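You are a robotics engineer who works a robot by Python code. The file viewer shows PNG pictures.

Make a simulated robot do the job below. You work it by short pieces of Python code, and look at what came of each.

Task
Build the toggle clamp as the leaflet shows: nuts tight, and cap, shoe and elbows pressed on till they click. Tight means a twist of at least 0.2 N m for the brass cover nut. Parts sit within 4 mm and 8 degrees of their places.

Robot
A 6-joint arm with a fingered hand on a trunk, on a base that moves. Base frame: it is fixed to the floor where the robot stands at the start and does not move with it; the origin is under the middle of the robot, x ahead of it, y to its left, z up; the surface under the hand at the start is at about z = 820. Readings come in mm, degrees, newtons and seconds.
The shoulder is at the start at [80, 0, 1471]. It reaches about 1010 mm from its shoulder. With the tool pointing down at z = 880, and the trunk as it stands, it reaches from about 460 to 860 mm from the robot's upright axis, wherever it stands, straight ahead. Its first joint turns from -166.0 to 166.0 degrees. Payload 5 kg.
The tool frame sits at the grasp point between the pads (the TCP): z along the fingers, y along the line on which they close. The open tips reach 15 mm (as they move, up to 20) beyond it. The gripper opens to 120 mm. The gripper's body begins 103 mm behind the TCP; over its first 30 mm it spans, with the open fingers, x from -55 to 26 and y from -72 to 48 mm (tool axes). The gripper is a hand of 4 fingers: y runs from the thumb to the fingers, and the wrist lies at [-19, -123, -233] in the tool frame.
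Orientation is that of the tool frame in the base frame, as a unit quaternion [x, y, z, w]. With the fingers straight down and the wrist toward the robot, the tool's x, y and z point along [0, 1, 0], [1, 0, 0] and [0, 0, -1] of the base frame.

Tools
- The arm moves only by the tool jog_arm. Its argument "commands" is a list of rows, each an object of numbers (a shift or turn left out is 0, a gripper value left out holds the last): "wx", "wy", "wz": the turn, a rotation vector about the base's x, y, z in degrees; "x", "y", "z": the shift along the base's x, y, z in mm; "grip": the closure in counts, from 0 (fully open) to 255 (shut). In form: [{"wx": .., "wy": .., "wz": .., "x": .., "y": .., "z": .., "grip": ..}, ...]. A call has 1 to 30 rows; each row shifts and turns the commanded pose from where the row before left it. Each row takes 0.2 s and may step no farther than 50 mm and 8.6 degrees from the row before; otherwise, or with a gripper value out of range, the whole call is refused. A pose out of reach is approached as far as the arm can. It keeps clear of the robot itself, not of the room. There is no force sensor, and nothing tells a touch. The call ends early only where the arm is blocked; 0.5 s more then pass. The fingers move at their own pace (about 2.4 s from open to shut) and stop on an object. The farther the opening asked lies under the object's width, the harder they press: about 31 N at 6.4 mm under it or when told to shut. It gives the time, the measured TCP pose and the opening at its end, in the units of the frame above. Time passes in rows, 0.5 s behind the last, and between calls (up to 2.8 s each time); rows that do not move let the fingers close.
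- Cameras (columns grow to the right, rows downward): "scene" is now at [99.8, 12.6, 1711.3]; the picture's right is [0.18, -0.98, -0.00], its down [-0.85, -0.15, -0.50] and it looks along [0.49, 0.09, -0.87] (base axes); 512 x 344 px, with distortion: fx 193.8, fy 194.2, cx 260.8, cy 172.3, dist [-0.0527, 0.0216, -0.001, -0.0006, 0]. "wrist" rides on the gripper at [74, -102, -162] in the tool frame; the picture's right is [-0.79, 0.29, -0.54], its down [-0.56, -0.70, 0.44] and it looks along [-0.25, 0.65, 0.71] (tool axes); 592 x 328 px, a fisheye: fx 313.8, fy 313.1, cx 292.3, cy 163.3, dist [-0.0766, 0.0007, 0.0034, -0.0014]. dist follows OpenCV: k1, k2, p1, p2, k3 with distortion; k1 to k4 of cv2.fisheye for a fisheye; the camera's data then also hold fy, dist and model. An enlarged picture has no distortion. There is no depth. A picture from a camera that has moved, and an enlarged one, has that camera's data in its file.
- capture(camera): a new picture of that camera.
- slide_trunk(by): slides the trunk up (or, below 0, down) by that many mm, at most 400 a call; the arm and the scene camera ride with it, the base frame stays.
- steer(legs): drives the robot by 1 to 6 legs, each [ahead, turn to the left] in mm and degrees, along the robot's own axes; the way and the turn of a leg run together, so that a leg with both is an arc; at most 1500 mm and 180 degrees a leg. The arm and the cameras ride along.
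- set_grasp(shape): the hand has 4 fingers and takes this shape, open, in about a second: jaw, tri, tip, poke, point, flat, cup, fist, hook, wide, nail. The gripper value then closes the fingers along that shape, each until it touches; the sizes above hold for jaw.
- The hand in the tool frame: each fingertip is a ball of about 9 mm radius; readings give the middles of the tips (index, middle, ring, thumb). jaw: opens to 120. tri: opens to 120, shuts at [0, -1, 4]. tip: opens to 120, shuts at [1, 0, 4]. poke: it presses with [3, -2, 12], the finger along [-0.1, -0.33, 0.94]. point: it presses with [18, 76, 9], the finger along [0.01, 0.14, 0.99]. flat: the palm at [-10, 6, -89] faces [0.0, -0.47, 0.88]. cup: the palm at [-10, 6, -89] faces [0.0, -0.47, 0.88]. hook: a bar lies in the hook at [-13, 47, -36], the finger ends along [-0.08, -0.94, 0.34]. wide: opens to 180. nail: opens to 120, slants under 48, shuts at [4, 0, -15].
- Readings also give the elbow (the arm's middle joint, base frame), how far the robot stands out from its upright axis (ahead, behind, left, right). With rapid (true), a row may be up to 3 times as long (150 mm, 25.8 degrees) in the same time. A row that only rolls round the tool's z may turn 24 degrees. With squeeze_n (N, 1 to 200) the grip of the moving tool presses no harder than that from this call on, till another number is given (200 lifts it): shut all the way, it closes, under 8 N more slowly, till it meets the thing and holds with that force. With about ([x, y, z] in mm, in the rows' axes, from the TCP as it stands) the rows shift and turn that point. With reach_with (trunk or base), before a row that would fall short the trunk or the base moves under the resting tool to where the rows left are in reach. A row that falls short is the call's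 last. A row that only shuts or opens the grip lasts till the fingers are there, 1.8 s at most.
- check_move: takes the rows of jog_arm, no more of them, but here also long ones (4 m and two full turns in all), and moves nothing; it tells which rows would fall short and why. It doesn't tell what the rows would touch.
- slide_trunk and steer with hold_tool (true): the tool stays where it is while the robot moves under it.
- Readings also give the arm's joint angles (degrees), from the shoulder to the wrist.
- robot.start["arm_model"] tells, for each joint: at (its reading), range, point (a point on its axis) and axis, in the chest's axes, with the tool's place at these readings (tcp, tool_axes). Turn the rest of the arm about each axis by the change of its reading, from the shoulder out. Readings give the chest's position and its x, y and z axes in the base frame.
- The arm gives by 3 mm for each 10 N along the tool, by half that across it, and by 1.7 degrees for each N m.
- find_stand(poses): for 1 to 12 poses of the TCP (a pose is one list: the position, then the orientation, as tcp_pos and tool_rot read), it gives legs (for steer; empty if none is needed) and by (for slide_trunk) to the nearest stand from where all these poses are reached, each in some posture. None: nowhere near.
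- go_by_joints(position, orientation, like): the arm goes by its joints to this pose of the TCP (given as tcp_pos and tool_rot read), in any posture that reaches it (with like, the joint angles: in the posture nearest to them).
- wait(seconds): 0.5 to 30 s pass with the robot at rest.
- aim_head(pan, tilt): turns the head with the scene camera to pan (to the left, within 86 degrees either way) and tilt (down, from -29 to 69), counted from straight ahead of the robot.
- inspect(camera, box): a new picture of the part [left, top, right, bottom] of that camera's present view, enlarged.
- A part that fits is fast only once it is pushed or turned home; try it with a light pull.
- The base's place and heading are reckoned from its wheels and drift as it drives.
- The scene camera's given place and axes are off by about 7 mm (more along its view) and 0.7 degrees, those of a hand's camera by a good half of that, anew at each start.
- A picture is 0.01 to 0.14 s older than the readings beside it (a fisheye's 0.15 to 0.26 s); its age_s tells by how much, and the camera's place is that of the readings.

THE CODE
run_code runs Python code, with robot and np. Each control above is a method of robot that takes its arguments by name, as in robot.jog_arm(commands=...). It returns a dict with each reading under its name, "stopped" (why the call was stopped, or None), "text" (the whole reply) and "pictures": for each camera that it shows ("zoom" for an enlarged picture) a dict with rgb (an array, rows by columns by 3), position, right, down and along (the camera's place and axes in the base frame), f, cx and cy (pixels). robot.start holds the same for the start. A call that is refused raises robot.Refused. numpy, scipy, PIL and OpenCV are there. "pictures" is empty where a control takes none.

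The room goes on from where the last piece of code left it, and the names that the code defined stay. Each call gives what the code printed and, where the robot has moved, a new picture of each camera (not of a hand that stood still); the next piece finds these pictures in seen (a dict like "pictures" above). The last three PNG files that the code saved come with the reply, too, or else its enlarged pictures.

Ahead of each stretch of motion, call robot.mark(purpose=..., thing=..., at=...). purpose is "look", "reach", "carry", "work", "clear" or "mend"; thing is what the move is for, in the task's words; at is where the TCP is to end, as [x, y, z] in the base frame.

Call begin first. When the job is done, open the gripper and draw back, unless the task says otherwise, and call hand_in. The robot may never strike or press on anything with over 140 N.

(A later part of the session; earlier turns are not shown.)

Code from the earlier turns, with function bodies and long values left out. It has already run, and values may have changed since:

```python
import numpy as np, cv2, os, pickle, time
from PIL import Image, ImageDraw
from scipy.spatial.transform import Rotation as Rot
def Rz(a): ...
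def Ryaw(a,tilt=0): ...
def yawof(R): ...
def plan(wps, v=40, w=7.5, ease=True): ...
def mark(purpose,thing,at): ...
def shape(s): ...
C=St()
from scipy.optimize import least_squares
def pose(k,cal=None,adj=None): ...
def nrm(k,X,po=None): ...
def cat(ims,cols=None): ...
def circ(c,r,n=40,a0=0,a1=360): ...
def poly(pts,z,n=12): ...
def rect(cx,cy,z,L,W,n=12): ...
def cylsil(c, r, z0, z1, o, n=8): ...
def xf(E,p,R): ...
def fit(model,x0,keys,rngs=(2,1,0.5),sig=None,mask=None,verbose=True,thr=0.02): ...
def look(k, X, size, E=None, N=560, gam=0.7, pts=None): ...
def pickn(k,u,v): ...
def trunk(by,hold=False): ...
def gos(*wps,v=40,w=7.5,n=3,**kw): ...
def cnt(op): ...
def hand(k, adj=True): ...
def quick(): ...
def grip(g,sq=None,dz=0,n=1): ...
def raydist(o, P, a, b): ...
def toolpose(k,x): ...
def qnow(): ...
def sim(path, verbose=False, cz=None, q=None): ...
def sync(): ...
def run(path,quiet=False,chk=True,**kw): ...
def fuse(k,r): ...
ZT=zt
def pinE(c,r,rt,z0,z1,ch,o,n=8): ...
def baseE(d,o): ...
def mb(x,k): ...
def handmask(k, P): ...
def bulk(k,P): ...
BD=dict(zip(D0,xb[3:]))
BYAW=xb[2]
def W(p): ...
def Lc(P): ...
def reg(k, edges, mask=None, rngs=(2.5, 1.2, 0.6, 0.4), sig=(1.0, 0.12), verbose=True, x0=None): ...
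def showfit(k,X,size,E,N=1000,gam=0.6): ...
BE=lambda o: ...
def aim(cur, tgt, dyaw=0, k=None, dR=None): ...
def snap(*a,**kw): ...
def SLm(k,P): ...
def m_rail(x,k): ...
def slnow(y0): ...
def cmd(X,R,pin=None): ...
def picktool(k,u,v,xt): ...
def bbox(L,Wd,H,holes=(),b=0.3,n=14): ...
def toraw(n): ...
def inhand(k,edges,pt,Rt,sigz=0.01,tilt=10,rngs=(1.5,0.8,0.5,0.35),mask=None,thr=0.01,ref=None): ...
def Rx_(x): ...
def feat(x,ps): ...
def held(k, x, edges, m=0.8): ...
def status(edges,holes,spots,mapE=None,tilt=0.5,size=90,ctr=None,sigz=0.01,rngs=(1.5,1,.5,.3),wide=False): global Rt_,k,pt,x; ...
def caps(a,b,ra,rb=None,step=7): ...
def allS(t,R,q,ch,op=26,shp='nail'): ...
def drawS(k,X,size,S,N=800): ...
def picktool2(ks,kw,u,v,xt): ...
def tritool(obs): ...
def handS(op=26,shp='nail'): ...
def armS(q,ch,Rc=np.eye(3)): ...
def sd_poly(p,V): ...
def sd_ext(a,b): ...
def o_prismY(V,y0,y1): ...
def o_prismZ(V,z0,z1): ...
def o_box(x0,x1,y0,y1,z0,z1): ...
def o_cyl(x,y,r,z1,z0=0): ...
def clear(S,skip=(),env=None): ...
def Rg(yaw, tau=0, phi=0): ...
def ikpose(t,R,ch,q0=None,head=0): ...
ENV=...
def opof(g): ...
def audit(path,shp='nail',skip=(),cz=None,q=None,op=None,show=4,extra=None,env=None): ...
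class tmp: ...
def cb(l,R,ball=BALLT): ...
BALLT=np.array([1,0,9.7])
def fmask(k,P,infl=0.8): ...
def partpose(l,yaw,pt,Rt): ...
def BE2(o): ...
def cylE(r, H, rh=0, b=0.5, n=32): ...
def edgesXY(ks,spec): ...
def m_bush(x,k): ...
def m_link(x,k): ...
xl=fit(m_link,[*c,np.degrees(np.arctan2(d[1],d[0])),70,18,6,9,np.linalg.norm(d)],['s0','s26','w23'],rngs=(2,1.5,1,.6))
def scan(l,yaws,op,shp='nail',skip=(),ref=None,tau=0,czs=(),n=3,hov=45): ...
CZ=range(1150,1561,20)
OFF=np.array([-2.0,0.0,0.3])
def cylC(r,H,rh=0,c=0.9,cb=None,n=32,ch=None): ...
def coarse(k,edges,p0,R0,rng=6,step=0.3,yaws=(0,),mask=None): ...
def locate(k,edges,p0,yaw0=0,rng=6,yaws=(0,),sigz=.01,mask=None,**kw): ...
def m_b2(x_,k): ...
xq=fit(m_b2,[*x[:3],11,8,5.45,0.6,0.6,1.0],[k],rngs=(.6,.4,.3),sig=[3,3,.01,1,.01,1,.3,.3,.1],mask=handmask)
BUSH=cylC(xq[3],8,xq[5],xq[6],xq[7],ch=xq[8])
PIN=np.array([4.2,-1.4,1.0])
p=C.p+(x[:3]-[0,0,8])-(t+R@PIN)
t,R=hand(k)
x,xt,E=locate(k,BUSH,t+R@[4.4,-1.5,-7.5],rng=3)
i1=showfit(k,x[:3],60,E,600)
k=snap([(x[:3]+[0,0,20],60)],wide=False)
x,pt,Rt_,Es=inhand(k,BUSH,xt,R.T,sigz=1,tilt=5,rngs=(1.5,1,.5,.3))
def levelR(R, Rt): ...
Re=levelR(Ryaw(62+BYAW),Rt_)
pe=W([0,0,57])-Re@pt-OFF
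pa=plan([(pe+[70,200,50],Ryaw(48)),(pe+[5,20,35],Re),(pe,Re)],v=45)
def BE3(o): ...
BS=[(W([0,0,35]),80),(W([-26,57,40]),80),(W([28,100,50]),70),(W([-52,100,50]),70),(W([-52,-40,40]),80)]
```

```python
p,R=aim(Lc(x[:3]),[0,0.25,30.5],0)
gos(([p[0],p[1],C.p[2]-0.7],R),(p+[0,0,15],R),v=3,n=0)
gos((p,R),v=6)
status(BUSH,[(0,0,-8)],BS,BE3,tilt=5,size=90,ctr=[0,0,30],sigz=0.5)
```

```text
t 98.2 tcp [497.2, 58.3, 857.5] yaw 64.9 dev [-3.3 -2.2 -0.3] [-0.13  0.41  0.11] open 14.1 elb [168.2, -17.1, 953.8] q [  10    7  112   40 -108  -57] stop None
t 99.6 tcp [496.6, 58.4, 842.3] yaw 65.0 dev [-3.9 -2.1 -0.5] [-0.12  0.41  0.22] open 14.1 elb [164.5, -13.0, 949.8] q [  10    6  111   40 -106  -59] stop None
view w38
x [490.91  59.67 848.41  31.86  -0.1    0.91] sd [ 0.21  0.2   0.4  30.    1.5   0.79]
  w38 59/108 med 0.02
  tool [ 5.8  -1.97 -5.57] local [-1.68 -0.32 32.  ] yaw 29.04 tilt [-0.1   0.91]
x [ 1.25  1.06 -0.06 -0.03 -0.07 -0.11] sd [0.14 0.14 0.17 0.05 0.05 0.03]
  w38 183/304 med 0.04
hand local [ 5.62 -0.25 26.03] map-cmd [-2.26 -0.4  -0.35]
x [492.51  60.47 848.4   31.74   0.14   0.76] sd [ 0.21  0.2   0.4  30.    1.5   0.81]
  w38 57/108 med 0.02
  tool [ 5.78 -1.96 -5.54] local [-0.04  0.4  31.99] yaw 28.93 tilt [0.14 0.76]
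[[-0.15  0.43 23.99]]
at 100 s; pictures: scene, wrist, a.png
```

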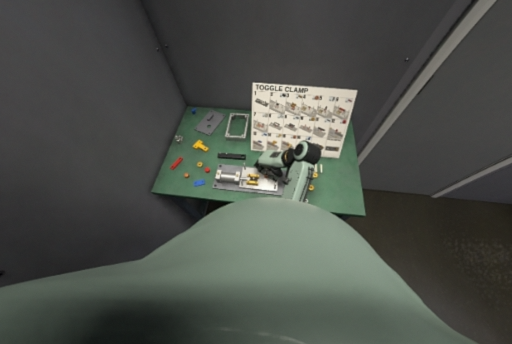

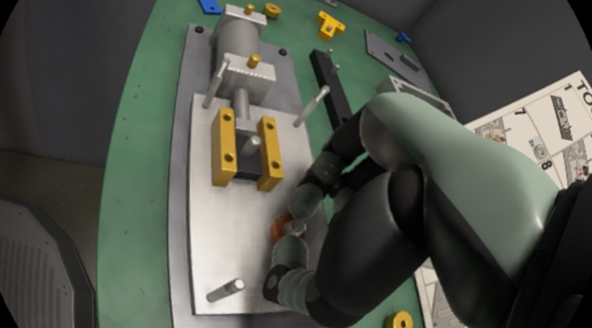

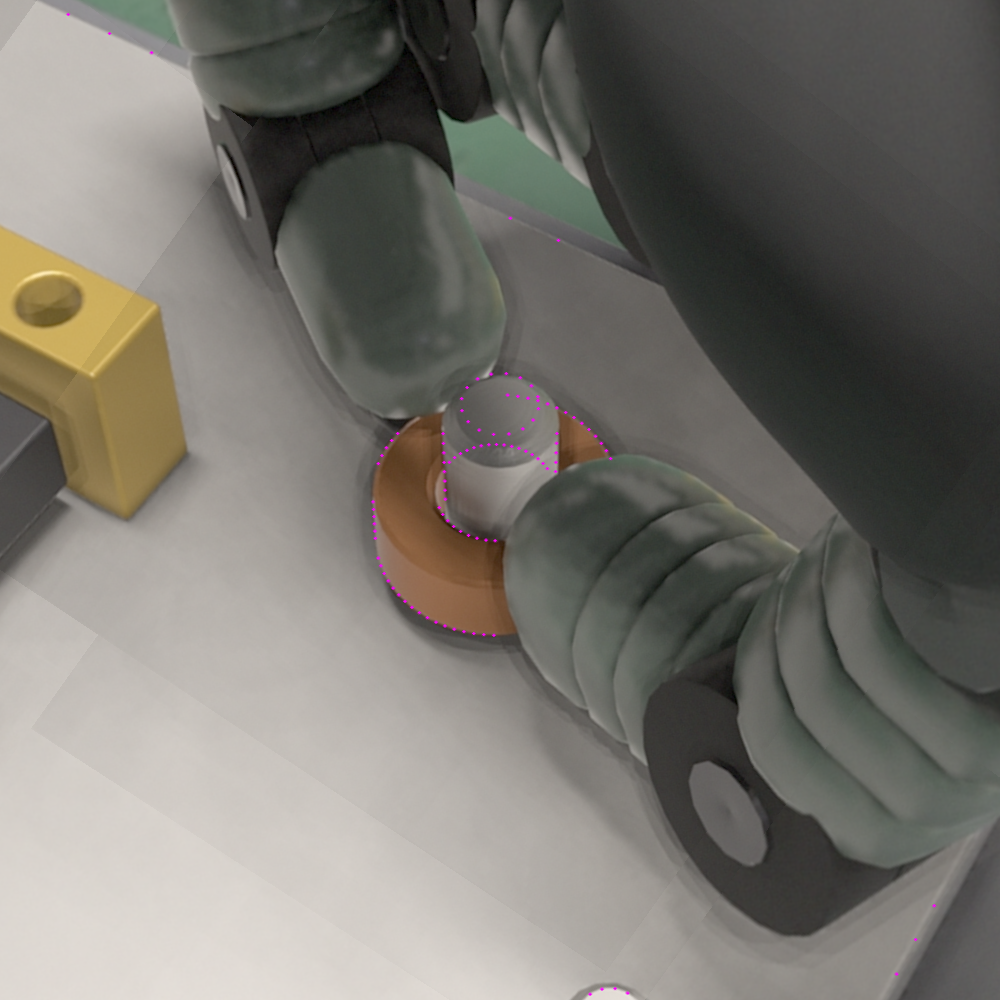

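```python
gos((C.p+[0,0,-2.8],C.R),v=3,n=0)
mark('clear','orange bush',C.p+[0,0,55])
run([(C.p.copy(),C.R.copy(),cnt(30))]*2)
gos((C.p+[0,0,55],C.R),v=20)
k=snap(BS,wide=True)
E=reg(k,BE3); print('hand local',Lc(hand(k)[0]),'map-cmd',hand(k)[0]-C.p)
x,xt,Es=locate(k,BUSH,W([0,0,28]),rng=1,sigz=3)
i1=showfit(k,W([0,0,30]),70,Es,600)
def crankE(d,o):
    # origin on the shaft axis at the crank's underside; +x toward the crank pin
    E=xf(bbox(d['x1']-d['x0'],d['w'],d['t'])(o-np.array([(d['x1']+d['x0'])/2,0,d['t']])),[(d['x1']+d['x0'])/2,0,d['t']],np.eye(3))
    E+=[circ([d['R'],0,d['zp']],d['rpt'],16)]+cylsil([d['R'],0],d['rp'],d['t']+1,d['zp']-2,o,6)
    E+=cylsil([0,0],d['rh'],d['t']+1,d['zh']-2,o,10)+[circ([0,0,d['zt']],d['rtt'],20)]+cylsil([0,0],d['rt'],d['zs']+1,d['zt']-2,o,5)
    E+=rect(0,0,d['zs'],d['st'],d['st'],8)
    return E
CD0=dict(x0=-10,x1=36,w=20,t=5,R=26,zp=21,rpt=2.2,rp=4,rh=11,zh=27,zt=51,rtt=3.5,rt=5,zs=42,st=12.5)
def crmask(o_l,P,d):
    # crank points (its own frame) hidden by its shaft
    return (raydist(o_l,P,np.array([0,0,d['t']+4.]),np.array([0,0,d['zs']-6.]))>d['rh']-0.3)|(P[:,2]>d['zh'])|(np.abs(np.hypot(P[:,0],P[:,1])-d['rh'])<0.05)|((P[:,:2]@o_l[:2]>0)&(np.hypot(P[:,0],P[:,1])>d['rh']))
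def m_cr(x_,k_):
    d=dict(zip(CD0,x_[5:])); R=Rz(x_[2]); p=np.array([x_[0],x_[1],ZT])+(np.array([x_[3],x_[4],0]) if k_ in('w33','w34') else 0); return xf(crankE(d,R.T@(pose(k_)[0]-p)),p,R)
xc=np.array([626.2,524.2,9.0,-2.5,1.0]+list(CD0.values()))
p0,_=coarse('w33',lambda o:crankE(CD0,o),[626.2,524.2,ZT],Rz(9),6,yaws=(-2,-1,0,1,2)); print(p0,_); xc[3:5]=p0[:2]-xc[:2]
xc=fit(m_cr,xc,['w33','s0','s26','w23','s32'],rngs=(1.2,.8,.5,.4),sig=[3,3,3,3,3]+[1.5]*len(CD0))
print(dict(zip(CD0,np.round(xc[5:],2).tolist())))
cat([i1,look('w33',[630,525,835],70,m_cr(xc,'w33'),N=600),look('s26',[630,525,840],80,m_cr(xc,'s26'),N=600)]).save('a.png')
```

```text
t 100.1 tcp [497.5, 59.1, 839.1] yaw 64.9 dev [-3.  -1.4 -0.9] [-0.13  0.41  0.11] open 14.1 elb [158.3, -16.2, 950.5] q [  10    6  110   40 -105  -59] stop None
t 101.6 tcp [497.5, 59.1, 839.4] yaw 64.9 dev [-3.  -1.4 -0.6] [-0.15  0.3   0.11] open 30.2 elb [158.3, -16.2, 950.5] q [  10    6  110   40 -106  -59] stop None
t 103.1 tcp [498.3, 58.2, 895.4] yaw 64.9 dev [-2.2 -2.3  0.4] [-0.15  0.3   0.11] open 30.2 elb [183.4, -17.7, 955.7] q [  10   10  116   42 -112  -53] stop None
view w39
x [ 0.94  0.65 -0.42 -0.08 -0.07 -0.08] sd [0.19 0.18 0.17 0.05 0.05 0.02]
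  w39 230/304 med 0.04
hand local [ 6.6  -0.19 78.69] map-cmd [-1.28 -0.3   0.11]
x [492.75  60.24 843.85  -0.     0.    -0.  ] sd [ 0.24  0.17  0.56 30.    0.    0.  ]
  w39 95/108 med 0.04
  local [ 0.18  0.16 27.44] yaw -2.81 tool [ 1.63 -3.75 51.5 ]
[622.   525.4  816.41] -2
x [625.38 523.7    7.28  -3.52   1.21 -10.33  35.59  21.38   5.66  26.19  21.98   2.63   3.89  10.9   27.    50.76   4.31   4.79  42.82  13.25] sd [0.08 0.08 0.1  0.07 0.08 0.06 0.06 0.06 0.1  0.1  0.17 0.07 0.06 0.08 1.5  0.17 0.06 0.09 0.14 0.09]
  w33 227/254 med 0.06; s0 232/254 med 0.31; s26 224/254 med 0.23; w23 224/254 med 0.30; s32 228/254 med 0.17
{'x0': -10.33, 'x1': 35.59, 'w': 21.38, 't': 5.66, 'R': 26.19, 'zp': 21.98, 'rpt': 2.63, 'rp': 3.89, 'rh': 10.9, 'zh': 27.0, 'zt': 50.76, 'rtt': 4.31, 'rt': 4.79, 'zs': 42.82, 'st': 13.25}
at 103 s; pictures: scene, wrist, a.png
```

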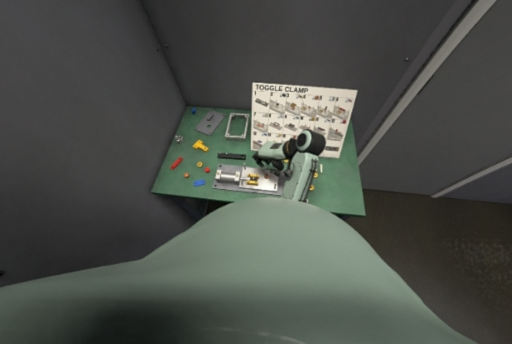

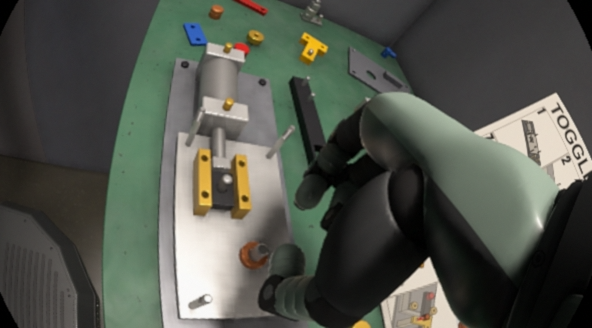

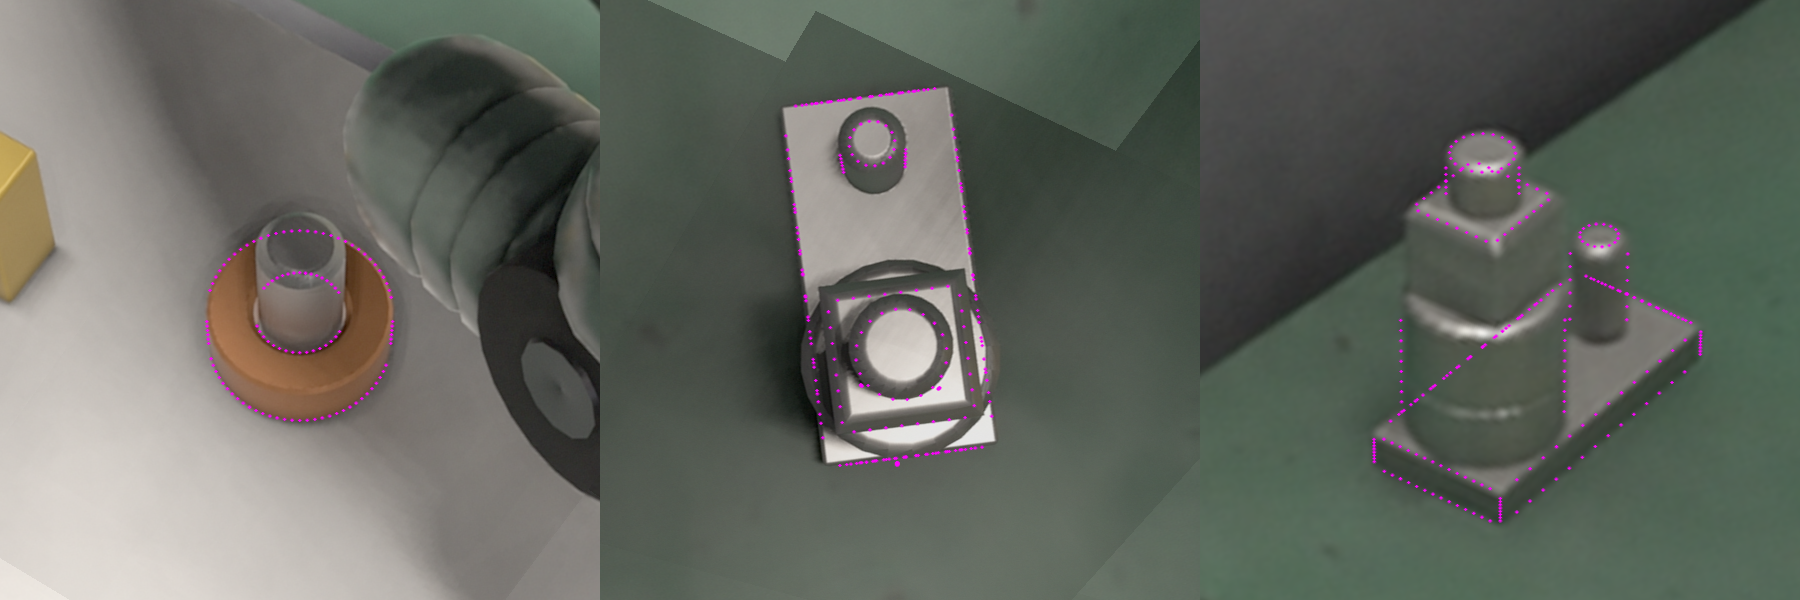

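```python
CD=dict(x0=-10,x1=36,w=21.6,t=5,R=26,zp=21.5,rpt=2.2,rp=3.9,rh=10.9,zh=27,zt=50.8,rtt=3.6,rt=4.9,zs=42.8,st=12.0)
cl=Lc([xc[0],xc[1],ZT]); print(cl,xc[2]-BYAW)
for tau in (0,15,25):
    print('tau',tau,'pick'); scan([cl[0],cl[1],21],[5,20,35,45,55,65],36,'tip',skip=('crank',),ref=BALLT,tau=tau,czs=CZ,n=2,hov=40)
    print('place'); scan([0,0,28+21],[a-184.5 for a in (5,20,35,45,55,65)]+[180.5,195.5],34,'tip',skip=('pivot',),ref=BALLT,tau=tau,czs=range(1300,1561,10),n=2,hov=30)
```

```text
[155.4  456.55   0.  ] 4.465932799672738
tau 0 pick
5 [(-43.5, 'cam', 'lwall'), (10.7, 'thumb', 'table')] (1150, 1450)
20 [(-10.5, 'cam', 'lwall'), (10.7, 'thumb', 'table')] (1150, 1470)
35 [(3.1, 'index', 'lwall'), (10.7, 'thumb', 'table')] (1150, 1470)
45 [(-1.8, 'index', 'lwall'), (10.7, 'thumb', 'table')] (1150, 1470)
55 [(-6.3, 'index', 'lwall'), (10.7, 'thumb', 'table')] (1150, 1450)
65 [(-9.5, 'index', 'lwall'), (10.7, 'thumb', 'table')] (1150, 1430)
place
-179.5 [(18.7, 'thumb', 'plate'), (25.1, 'index', 'rail1')] None
-164.5 [(18.7, 'thumb', 'plate'), (20.1, 'index', 'sNR')] None
-149.5 [(16.2, 'index', 'sNR'), (18.7, 'thumb', 'plate')] None
-139.5 [(16.6, 'index', 'sNR'), (18.7, 'thumb', 'plate')] None
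-129.5 [(15.7, 'thumb', 'rail2'), (18.7, 'thumb', 'plate')] None
-119.5 [(11.2, 'thumb', 'rail2'), (18.7, 'thumb', 'plate')] None
180.5 [(18.7, 'thumb', 'plate'), (25.1, 'index', 'rail1')] None
195.5 [(18.7, 'thumb', 'plate'), (20.1, 'index', 'sNR')] None
tau 15 pick
5 [(6.0, 'cam', 'lwall'), (10.7, 'thumb', 'table')] (1150, 1490)
20 [(10.7, 'thumb', 'table'), (24.5, 'index', 'lwall')] (1150, 1490)
35 [(10.7, 'thumb', 'table'), (13.5, 'index', 'lwall')] (1150, 1470)
45 [(6.7, 'index', 'lwall'), (10.7, 'thumb', 'table')] (1150, 1450)
55 [(0.6, 'index', 'lwall'), (10.7, 'thumb', 'table')] (1150, 1410)
65 [(-4.5, 'index', 'lwall'), (10.7, 'thumb', 'table')] (1150, 1350)
place
-179.5 [(18.7, 'thumb', 'plate'), (22.4, 'ring', 'pin')] None
-164.5 [(18.7, 'thumb', 'plate'), (24.8, 'ring', 'pin')] None
-149.5 [(18.6, 'index', 'sNR'), (18.7, 'thumb', 'plate')] None
-139.5 [(16.0, 'index', 'sNR'), (18.7, 'thumb', 'plate')] None
-129.5 [(15.7, 'thumb', 'rail2'), (15.9, 'index', 'sNR')] None
-119.5 [(11.3, 'thumb', 'rail2'), (18.3, 'index', 'sNR')] (1550, 1560)
180.5 [(18.7, 'thumb', 'plate'), (22.4, 'ring', 'pin')] None
195.5 [(18.7, 'thumb', 'plate'), (24.8, 'ring', 'pin')] None
tau 25 pick
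5 [(10.7, 'thumb', 'table'), (31.6, 'index', 'lwall')] (1150, 1510)
20 [(10.7, 'thumb', 'table'), (24.5, 'index', 'lwall')] (1150, 1490)
35 [(10.7, 'thumb', 'table'), (18.1, 'index', 'lwall')] (1150, 1450)
45 [(10.7, 'thumb', 'table'), (12.1, 'index', 'lwall')] (1150, 1410)
55 [(5.0, 'index', 'lwall'), (10.7, 'thumb', 'table')] (1150, 1350)
65 [(-1.2, 'index', 'lwall'), (10.7, 'thumb', 'table')] (1150, 1290)
place
-179.5 [(13.5, 'ring', 'pin'), (18.7, 'thumb', 'plate')] None
-164.5 [(15.4, 'ring', 'pin'), (18.7, 'thumb', 'plate')] None
-149.5 [(17.8, 'ring', 'pin'), (18.7, 'thumb', 'plate')] None
-139.5 [(16.3, 'index', 'sNR'), (18.7, 'thumb', 'plate')] None
-129.5 [(14.1, 'index', 'sNR'), (15.7, 'thumb', 'rail2')] (1560, 1560)
-119.5 [(11.4, 'thumb', 'rail2'), (14.7, 'index', 'sNR')] (1520, 1560)
180.5 [(13.5, 'ring', 'pin'), (18.7, 'thumb', 'plate')] None
195.5 [(15.4, 'ring', 'pin'), (18.7, 'thumb', 'plate')] None
at 103 s; pictures: none, as the robot has not moved
```

```python
ENV['bush']=o_cyl(0,0,11,28)
for tau in (18,22):
    scan([cl[0],cl[1],37],[4.5],28,'tip',skip=('crank',),ref=BALLT,tau=tau,czs=CZ,n=3,hov=40)
    scan([0,0,65],[-90,-75,0,15],28,'tip',skip=('pivot',),ref=BALLT,tau=tau,czs=range(1300,1561,10),n=3,hov=25)
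print(C.r['chest position'],Lc(C.p))
```

```text
4.5 [(15.3, 'cam', 'lwall'), (26.7, 'thumb', 'table'), (73.0, 'ring', 'cover')] (1150, 1510)
-90 [(14.7, 'thumb', 'rail2'), (19.2, 'ring', 'sNR'), (19.9, 'index', 'sFR')] (1420, 1560)
-75 [(14.4, 'index', 'sFR'), (14.4, 'thumb', 'rail2'), (19.0, 'ring', 'sNR')] (1340, 1560)
0 [(18.5, 'ring', 'sFR'), (27.9, 'thumb', 'sNR'), (28.9, 'thumb', 'bush')] (1300, 1560)
15 [(18.8, 'ring', 'sFR'), (23.8, 'thumb', 'sNR'), (28.9, 'thumb', 'bush')] (1300, 1560)
4.5 [(26.7, 'thumb', 'table'), (29.1, 'cam', 'lwall'), (69.7, 'ring', 'cover')] (1150, 1530)
-90 [(14.7, 'thumb', 'rail2'), (15.8, 'ring', 'sNR'), (19.9, 'index', 'sFR')] (1390, 1560)
-75 [(14.4, 'thumb', 'rail2'), (14.8, 'index', 'sFR'), (15.0, 'ring', 'sNR')] (1320, 1560)
0 [(15.7, 'ring', 'sFR'), (26.2, 'thumb', 'sNR'), (28.9, 'thumb', 'bush')] (1300, 1560)
15 [(15.5, 'ring', 'sFR'), (22.8, 'thumb', 'sNR'), (28.9, 'thumb', 'bush')] (1300, 1560)
[0.5, -0.1, 1349.5] [ 7.89  0.04 78.58]
at 103 s; pictures: none, as the robot has not moved
```

```python
Rc_=Rg(xc[2],21); ph=cb([cl[0],cl[1],66],Rc_)
mark('reach','crank',cb([cl[0],cl[1],37],Rc_))
trunk(100); shape('tip')
pa=plan([(cb([70,230,150],Rg(30,12)),Rg(30,12),cnt(29)),(ph+[-8,-25,25],Rc_),(ph,Rc_)],v=45)
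audit(pa,'tip',show=5)
run(pa+[pa[-1]]*3)
k=snap([([xc[0]+5,xc[1],ZT+25],90),(xl[:3],90)],wide=True)
CR=lambda o: crankE(CD,o)
def crm(x_):
    def f(k_,P):
        Q=Rx_(x_); return handmask(k_,P)&crmask(Q.T@(pose(k_)[0]-x_[:3]),(P-x_[:3])@Q,CD)
    return f
x0=np.r_[xc[0],xc[1],ZT,xc[2],0,0]
x,xt,E=locate(k,CR,x0[:3],xc[2],rng=6,yaws=(-1.5,0,1.5))
Image.fromarray(showfit(k,x[:3]+[8,0,35],110,E)).save('a.png')
```

```text
t 104.9 tcp [498.0, 59.0, 994.8] yaw 64.9 dev [-2.5 -1.5 -0.2] [-0.15  0.3   0.11] open 30.2 elb [185.2, -20.1, 1055.9] q [  10   10  116   42 -112  -53] stop None
chest [0.5, 0.3, 1450.8] 101.29999999999995
tip 108.3 [[0.2, 68.2, 2.8], [-11.4, -3.9, -55.7], [-32.9, -7.3, -64.9], [0.8, -68.7, 2.5]]
margins [121.4  74.2  30.8 124.    5.9 123.4] err 0.02 max step [5.8 4.4 9.4 5.5 5.6 9.5]
rows 14 [(2.0, 'index', 'crank', 13), (25.1, 'cam', 'lwall', 13), (53.0, 'thumb', 'table', 13), (78.0, 'thumb', 'sFL', 3), (90.7, 'index', 'cover', 13)]
t 109.7 tcp [625.7, 519.7, 887.2] yaw 7.7 dev [-2.2 -0.1 -0.9] [0.22 0.23 0.43] open 28.1 elb [266.6, 172.9, 1131.4] q [-42  33  58  -8 -50  45] stop None
view w40
x [623.91 525.54 816.41   7.5   -0.     0.  ] sd [0.05 0.04 0.01 0.12 0.   0.  ]
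  w40 141/254 med 0.10
  local [154.03 458.46   0.  ] yaw 4.69 tool [-20.41  -1.65  67.97]
at 110 s; pictures: scene, wrist, a.png
```

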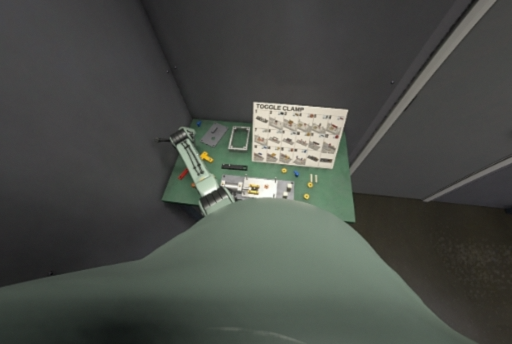

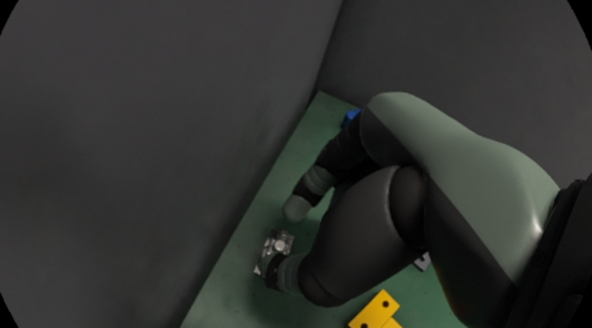

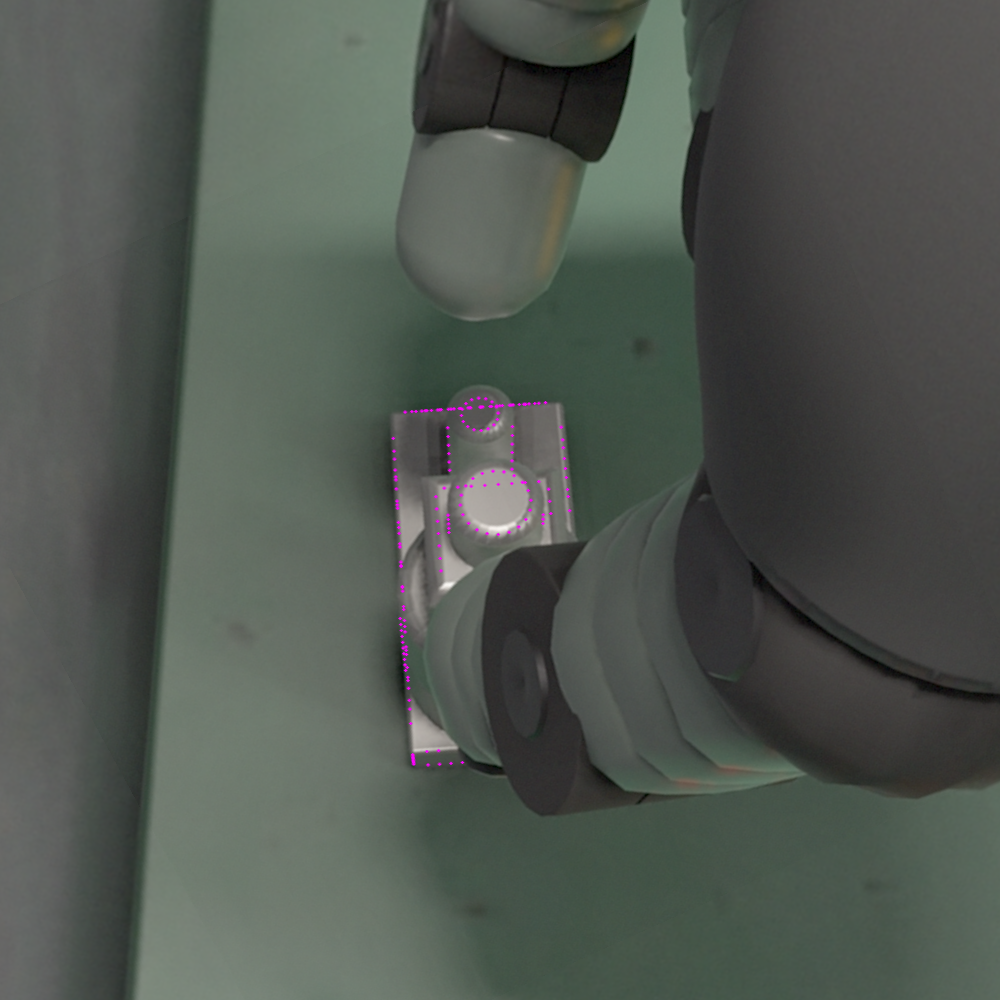

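```python
t,R=hand(k); g=x[:3]+[0,0,37]; p=C.p+g-(t+R@(BALLT+[0,-1,0])); print(p-C.p)
gos(([p[0],p[1],p[2]+18],C.R),(p,C.R),v=12,n=1)
run([(C.p.copy(),C.R.copy(),255)]*3,squeeze_n=12); quick()
k=snap([(x[:3]+[5,0,25],80)],wide=False)
x,xt,E=locate(k,CR,x[:3],x[3],rng=3,yaws=(-2,-1,0,1,2),mask=None)
t,R=hand(k); print('ball mid',Rz(x[3]).T@(t+R@BALLT-x[:3]))
i1=showfit(k,x[:3]+[5,0,30],80,E,700); pt,Rt_=toolpose(k,x)
mark('carry','crank',cb([0,0,65],Rg(-87,21)))
gos((C.p+[0,0,16],C.R),v=8,n=2)
k=snap([(x[:3]+[5,0,41],80)],wide=False)
x,pt,Rt_,Es=inhand(k,CR,pt,Rt_,sigz=.5,tilt=3,rngs=(1.5,1,.5,.3))
cat([i1,showfit(k,x[:3]+[5,0,30],80,Es,700)]).save('a.png')
```

```text
[ -0.94   1.03 -25.07]
t 110.8 tcp [624.5, 519.1, 863.1] yaw 7.7 dev [-2.4 -1.8  0.1] [0.22 0.23 0.43] open 28.1 elb [270.7, 173.9, 1132.7] q [-42  34  53  -8 -46  46] stop None
t 112.7 tcp [624.4, 519.1, 863.2] yaw 7.7 dev [-2.5 -1.8  0.2] [0.22 0.23 0.43] open 9.1 elb [270.7, 173.9, 1132.7] q [-42  33  53  -9 -46  46] stop None
  hand [625.63 519.39 862.52] dev [-1.31 -1.47 -0.52] [0.05 0.08 0.41] tips [2.9, 14.6, 5.1] [0.3, -15.1, 3.2]
view w41
x [624.25 525.66 816.41   7.73  -0.    -0.  ] sd [0.07 0.04 0.01 0.17 0.   0.  ]
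  w41 99/254 med 0.12
  local [154.37 458.56  -0.  ] yaw 4.92 tool [-10.74   0.21  45.65]
ball mid [-0.12 -2.03 37.76]
t 113.7 tcp [625.0, 520.3, 879.5] yaw 7.7 dev [-1.9 -0.6  0.5] [0.22 0.23 0.43] open 9.7 elb [268.6, 172.8, 1127.3] q [-43  33  57  -8 -49  45] stop None
view w42
x [624.29 527.38 832.67   6.61   0.48  -0.3 ] sd [0.22 0.07 0.46 0.18 0.11 0.2 ]
  w42 104/254 med 0.11
  tool [-10.25   0.47  45.88] local [154.49 460.28  16.26] yaw 3.80 tilt [ 0.48 -0.3 ]
at 114 s; pictures: scene, wrist, a.png
```

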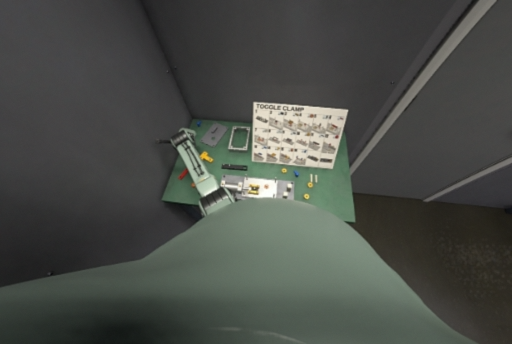

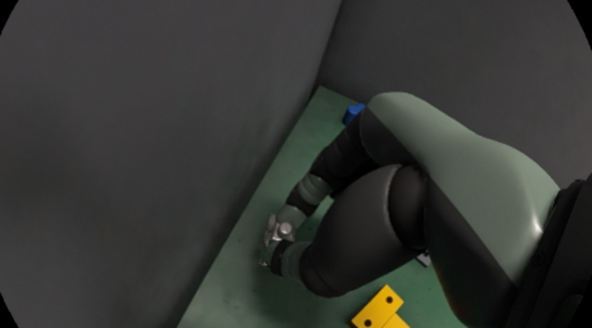

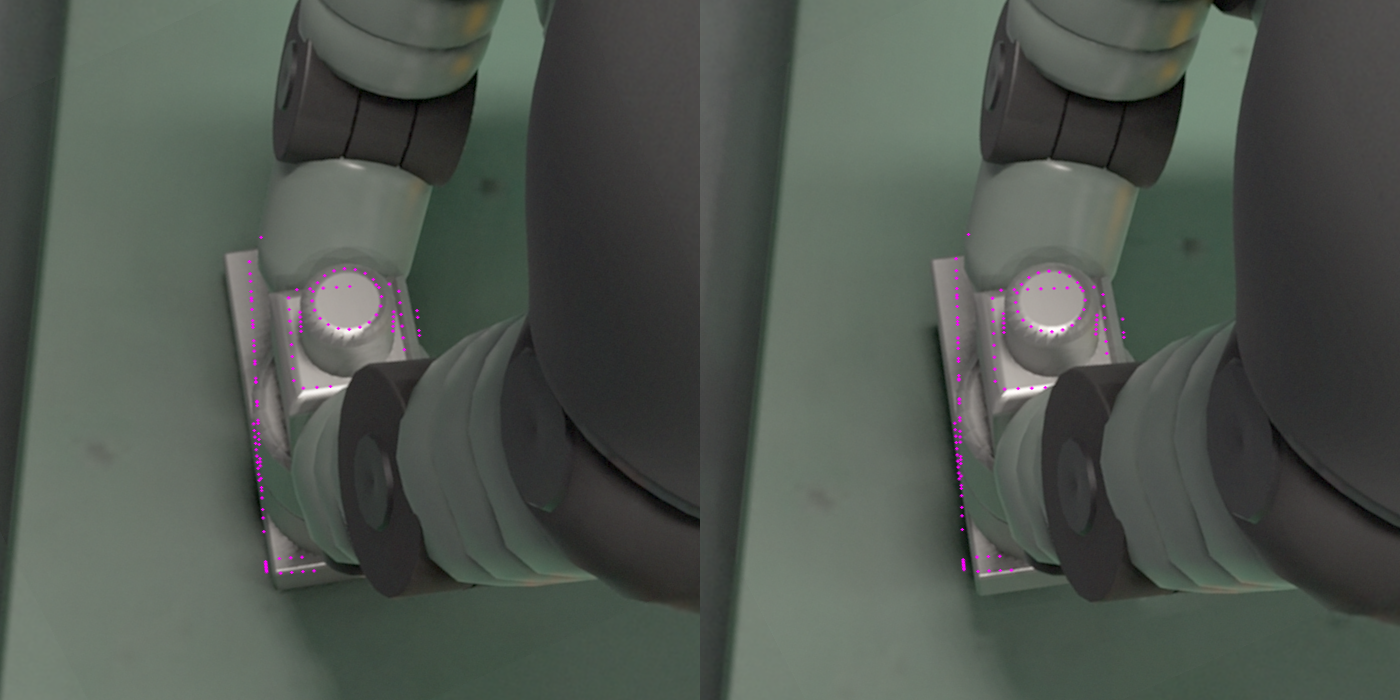

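```python
def pnp(k,picks,x0,sig=(3,3,1,10,5,5)):
    Pm=np.array([p for p,_ in picks],float); n=np.array([pickn(k,*uv) for _,uv in picks]); x0=np.array(x0,float)
    f=lambda x_: np.r_[((nrm(k,x_[:3]+Pm@Rx_(x_).T)-n)*200/0.15).ravel(),(x_-x0)/np.array(sig)]
    s=least_squares(f,x0); print('pnp',s.x,'res',np.round(s.fun[:-6]*0.15,2)); return s.x
CD.update(rtt=3.45,st=12.2)
xq=pnp(k,[((36,10.8,5),(232,260)),((-10,10.8,5),(277,575)),((-10,10.8,0),(279,593)),((0,0,50.8),(352,300)),((-6.1,6.1,42.8),(299,391)),((7.5,7.5,41.3),(274,294)),((7.5,-7.5,41.3),(411,280))],x)
def crm(x_):
    def f(k_,P):
        Q=Rx_(x_); return handmask(k_,P)&crmask(Q.T@(pose(k_)[0]-x_[:3]),(P-x_[:3])@Q,CD)
    return f
pt,Rt_=toolpose(k,xq)
x,pt,Rt_,Es=inhand(k,CR,pt,Rt_,sigz=.5,tilt=3,rngs=(.6,.4,.3))
Image.fromarray(showfit(k,x[:3]+[5,0,30],60,Es,1000)).save('a.png')
```

```text
pnp [622.72 526.49 832.22  12.32  -0.44   2.08] res [ 0.18  0.07 -0.13  0.08 -0.1  -0.14 -0.03 -0.19  0.2   0.43 -0.01  0.04 -0.09 -0.31]
x [622.64 526.89 832.34  12.16   0.02   1.97] sd [0.25 0.07 0.44 0.13 0.1  0.13]
  w42 107/254 med 0.10
  tool [-10.62  -1.23  46.09] local [152.82 459.87  15.93] yaw 9.34 tilt [0.02 1.97]
at 114 s; pictures: a.png
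```

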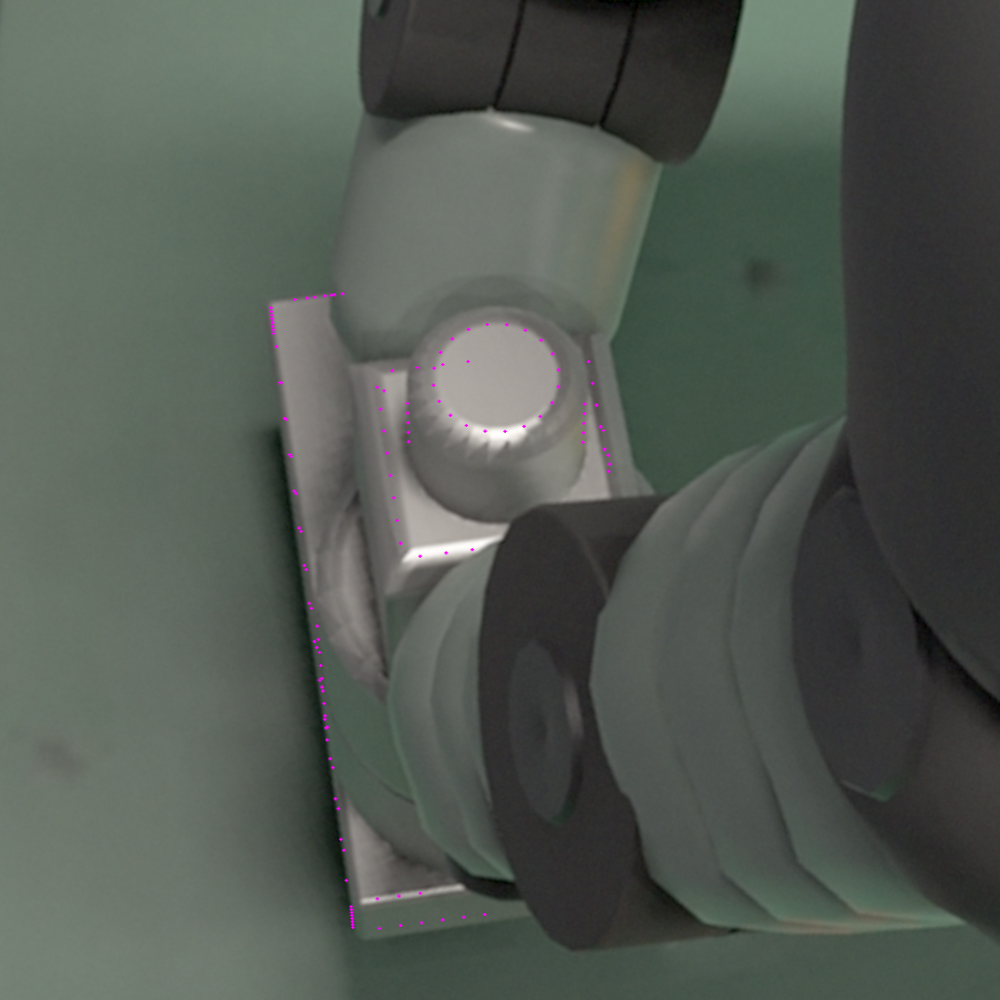

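```python
def m_cr2(x_,k_):
    d=dict(CD); d.update(zip(('x0','x1','w','t','zt','zs','st','rtt'),x_[5:])); R=Rz(x_[2]); p=np.array([x_[0],x_[1],ZT])+(np.array([x_[3],x_[4],0]) if k_=='w33' else 0); return xf(crankE(d,R.T@(pose(k_)[0]-p)),p,R)
x40=np.r_[623.91,525.54,ZT,7.5,0,0]
def msk2(k_,P):
    xx=x40+(np.r_[-2,-0.6,0,0,0,0] if k_=='w33' else 0); return crm(xx)(k_,P)
xq=fit(m_cr2,[623.91,525.54,7.5,-2.05,-0.6,-10.3,35.7,21.6,5,50.8,42.8,12.2,3.45],['w40','w33'],rngs=(.6,.4,.3),sig=[2,2,2,2,2,.4,.4,.4,.3,.4,.4,.4,.3],mask=msk2)
CD.update(zip(('x0','x1','w','t','zt','zs','st','rtt'),xq[5:]))
x,pt,Rt_,Es=inhand(k,CR,pt,Rt_,sigz=.5,tilt=3,rngs=(.6,.4,.3),mask=crm(x))
CRS=np.array([[*(pt+Rt_@[a,0,b]),r_] for a,b,r_ in ((0,10,11),(0,22,11),(26,8,9),(30,6,9),(14,6,9))])
pe,Re=partpose([0,0,48],-90+4.6,pt,Rt_); print(yawof(Re))
pa=plan([(C.p+[-8,-18,45],C.R),(pe+[70,210,65],Rz(45)@Re),(pe+[4,15,32],Re),(pe+[0,0,12],Re),(pe,Re)],v=42)
audit(pa,'tip',op=10,extra=CRS,skip=('crank',),show=6)
```

```text
x [624.32 525.62   7.33  -2.29  -0.73 -10.01  35.59  21.44   4.95  50.87  43.08  11.59   3.45] sd [0.09 0.03 0.08 0.08 0.04 0.06 0.09 0.06 0.24 0.23 0.28 0.08 0.05]
  w40 121/254 med 0.07; w33 167/254 med 0.02
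x [622.87 527.03 832.47  12.2    0.26   1.66] sd [0.23 0.06 0.41 0.13 0.09 0.12]
  w42 111/254 med 0.08
  tool [-10.47  -0.99  46.02] local [153.06 460.    16.06] yaw 9.39 tilt [0.26 1.66]
-87.0816639133923
margins [121.6  63.1  32.2 117.3   3.8  61.6] err 0.02 max step [ 2.5  4.4 10.2  5.   7.1  7. ]
rows 17 [(2.0, 'part', 'pivot', 16), (15.5, 'part', 'sFR', 15), (17.2, 'part', 'bush', 16), (25.0, 'part', 'plate', 16), (25.1, 'part', 'rail2', 16), (26.5, 'part', 'sFL', 12)]
at 114 s; pictures: none, as the robot has not moved
```

```python
pa=plan([(C.p+[-8,-18,45],C.R),(pe+[70,210,65],Rz(45)@Re),(pe+[4,15,32],Re),(pe+[0,0,12],Re),(pe+[0,0,2],Re)],v=42)
run(pa+[pa[-1]]*3)
BS=[(W([0,0,35]),80),(W([-20,57,40]),80),(W([28,100,50]),70),(W([28,-40,45]),80),(W([0,-10,80]),70)]
def status(edges,holes,spots,mapE=None,tilt=0.5,size=90,ctr=None,sigz=0.01,rngs=(1.5,1,.5,.3),wide=False,pm=None,mm=None):
    global x,pt,Rt_,k
    k=snap(spots+[(C.p+[0,0,0],70)],wide=wide)
    t,R=hand(k); Rp=R@Rt_; yw=np.degrees(np.arctan2(Rp[1,0],Rp[0,0])); x0=np.r_[t+R@pt,yw,np.degrees(Rot.from_matrix(Rp@Rz(yw).T).as_rotvec())[:2]]
    x,pt1,Rt1,Es=inhand(k,edges,pt,Rt_,tilt=tilt,rngs=rngs,sigz=sigz,mask=pm(x0) if pm else None)
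    hm=held(k,x,edges)
    E=reg(k,mapE or BE,mask=(lambda kk,P:hm(kk,P)&mm(kk,P)) if mm else hm); print('hand local',Lc(hand(k)[0]),'map-cmd',hand(k)[0]-C.p)
    x,pt,Rt_,Es=inhand(k,edges,pt1,Rt1,tilt=tilt,rngs=(.5,.3),sigz=sigz,mask=pm(x) if pm else None); print(feat(x,holes))
    Image.fromarray(showfit(k,x[:3] if ctr is None else W(ctr),size,E+Es)).save('a.png')
status(CR,[(0,0,0),(26,0,5)],BS,BE3,tilt=2,size=140,ctr=[0,10,60],sigz=0.3,rngs=(1,.6,.4,.3),pm=crm)
```

```text
t 117.8 tcp [484.4, 58.4, 913.4] yaw -86.7 dev [-3.7 -1.5  0.5] [-0.2  -0.19  0.39] open 9.9 elb [93.4, 8.3, 1041.2] q [ -32   -3  113  -46 -107  110] stop None
view w43
x [491.79  59.98 867.05 -84.4    0.98  -0.37] sd [0.04 0.18 0.28 0.1  0.12 0.07]
  w43 113/254 med 0.04
  tool [-9.58 -1.73 46.39] local [-0.79 -0.06 50.64] yaw -87.22 tilt [ 0.98 -0.37]
x [-0.95  1.52 -1.23  0.05 -0.02 -0.1 ] sd [0.25 0.26 0.17 0.06 0.06 0.03]
  w43 147/304 med 0.04
hand local [-9.4   1.23 96.09] map-cmd [-4.93  0.9  -0.36]
x [490.65  61.76 865.72 -85.2    1.09  -0.27] sd [0.06 0.17 0.27 0.2  0.12 0.09]
  w43 77/254 med 0.05
  tool [-9.66 -1.8  46.37] local [-1.84  1.78 49.31] yaw -88.01 tilt [ 1.09 -0.27]
[[ -1.84   1.78  49.31]
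 [ -0.96 -24.3   53.83]]
at 118 s; pictures: scene, wrist, a.png
```

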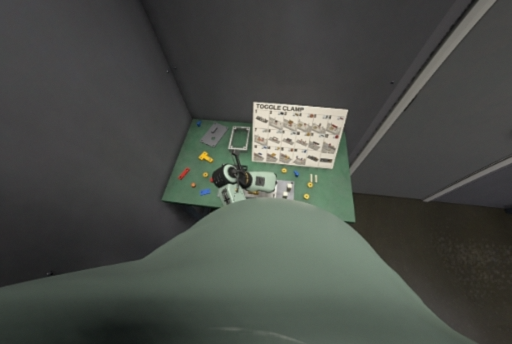

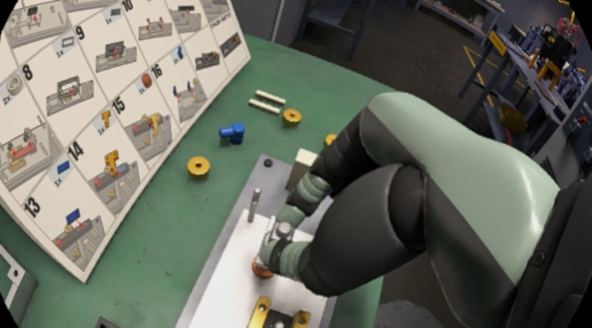

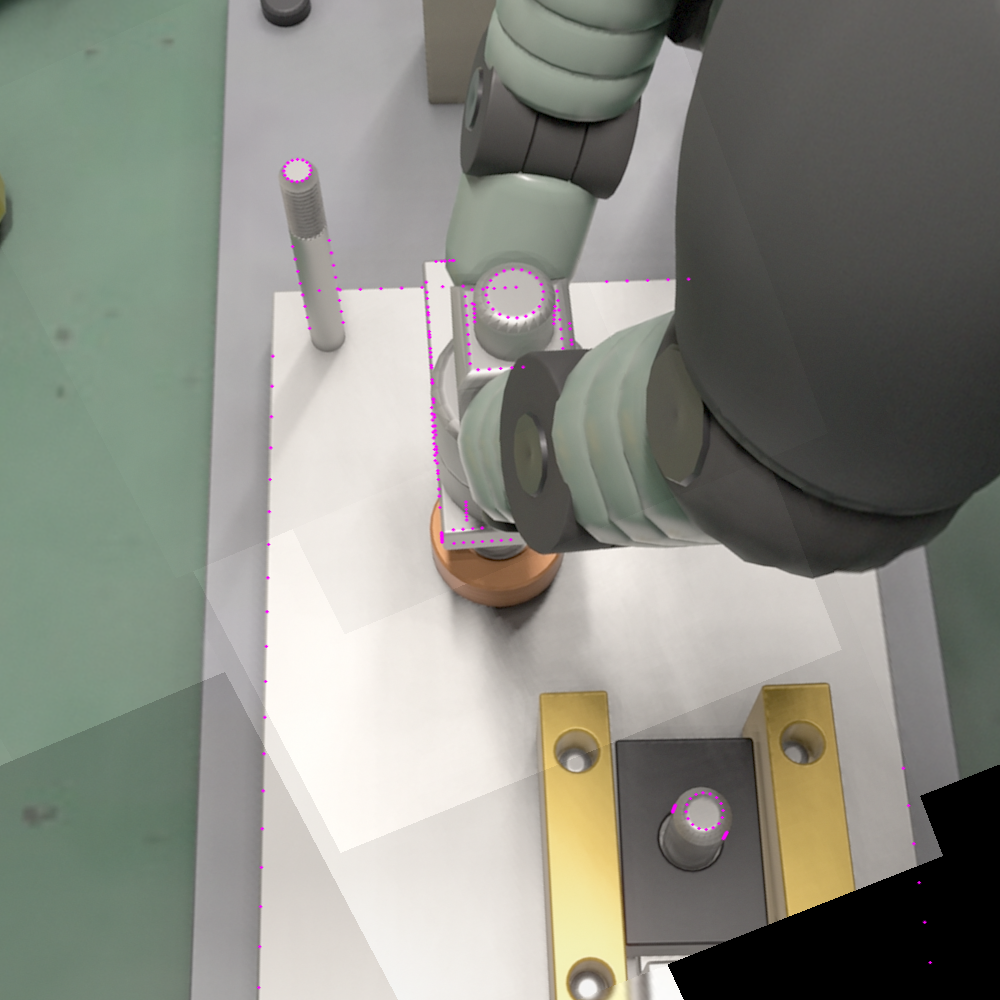

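```python
cat([look(k,x[:3]+[0,-5,25],55,Es,N=800,gam=1.2),look(k,x[:3]+[0,-5,25],55,None,N=800,gam=1.6)]).save('a.png')
```

```text
at 118 s; pictures: a.png
```

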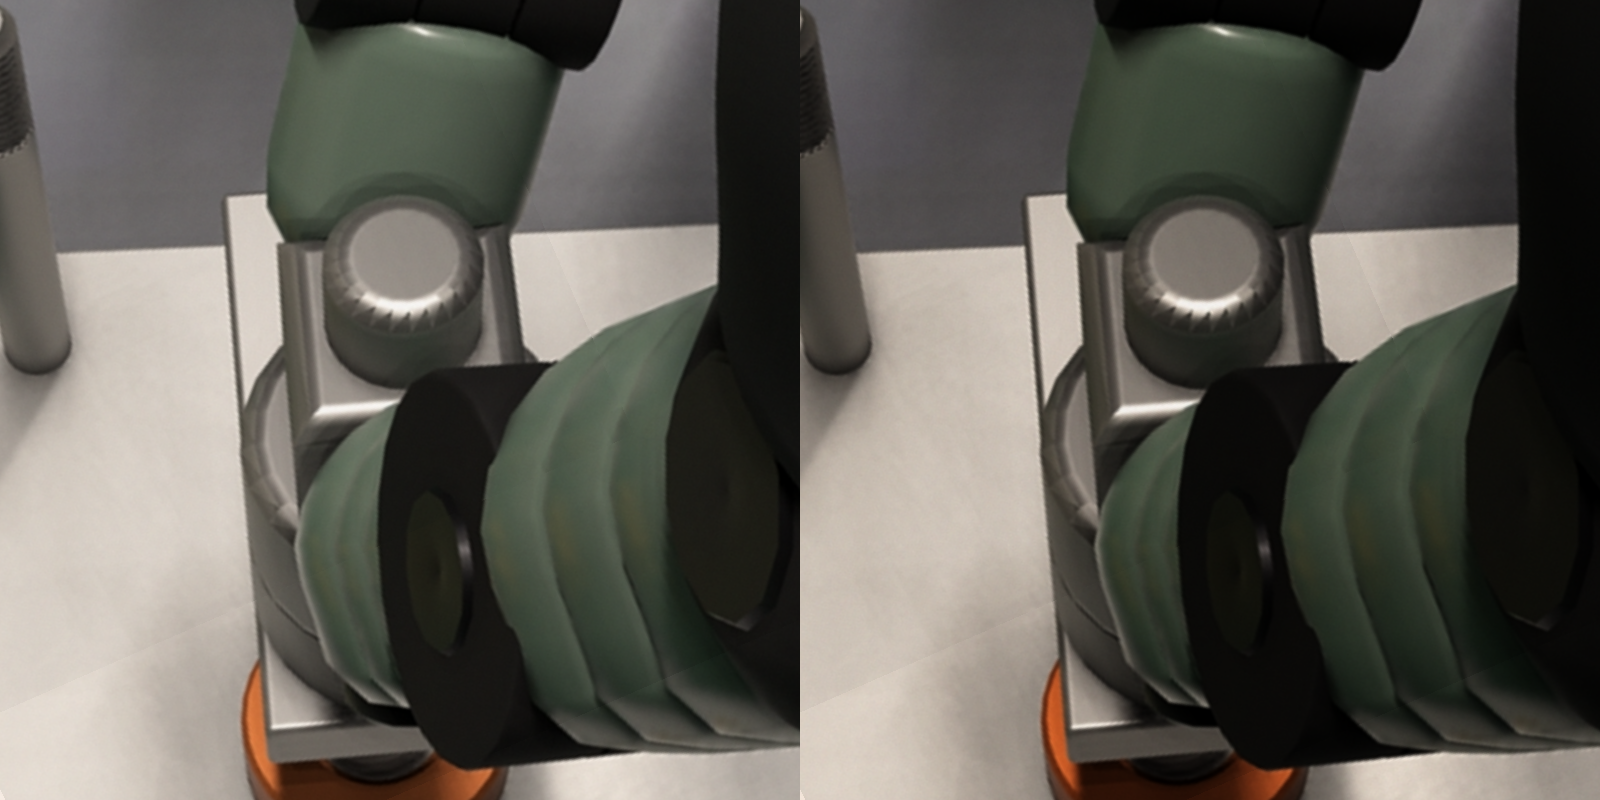

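```python
picks=[((35.7,10.8,5),(225,197)),((-10.1,10.8,4.9),(272,728)),((-10.1,10.8,0.1),(275,762)),((0,0,50.9),(405,252)),((7.5,7.5,41.4),(278,245)),((7.5,-7.5,41.4),(509,227))]
xq=pnp(k,picks,x,sig=(5,5,5,10,5,5)); print(Lc(xq[:3]),toolpose(k,xq)[0])
xq=pnp(k,picks,x,sig=(5,5,.1,10,5,5)); print(Lc(xq[:3]),toolpose(k,xq)[0])
def ov(k_,x_,ctr):
    Q=Rx_(x_); return look(k_,x_[:3]+ctr,55,xf(CR(Q.T@(pose(k_)[0]-x_[:3])),x_[:3],Q),N=800,gam=0.7)
cat([ov('w40',np.r_[624.32,525.62,ZT,7.33,0,0],[5,0,20]),ov('w41',np.r_[622.9,525.3,ZT,12.2,0,1.6],[5,0,25])]).save('a.png')
```

```text
pnp [490.    62.27 866.41 -84.43   1.3    0.38] res [-0.    0.06 -0.1   0.2   0.06 -0.22 -0.05  0.07  0.02  0.01  0.06 -0.12]
[-2.46  2.32 50.  ] [-9.99 -2.33 45.49]
pnp [490.03  61.93 865.73 -84.41   1.38   0.33] res [-0.04  0.12 -0.08  0.16  0.08 -0.27 -0.04  0.07  0.04  0.04  0.03 -0.1 ]
[-2.45  1.98 49.32] [-10.22  -2.01  46.13]
at 118 s; pictures: a.png
```

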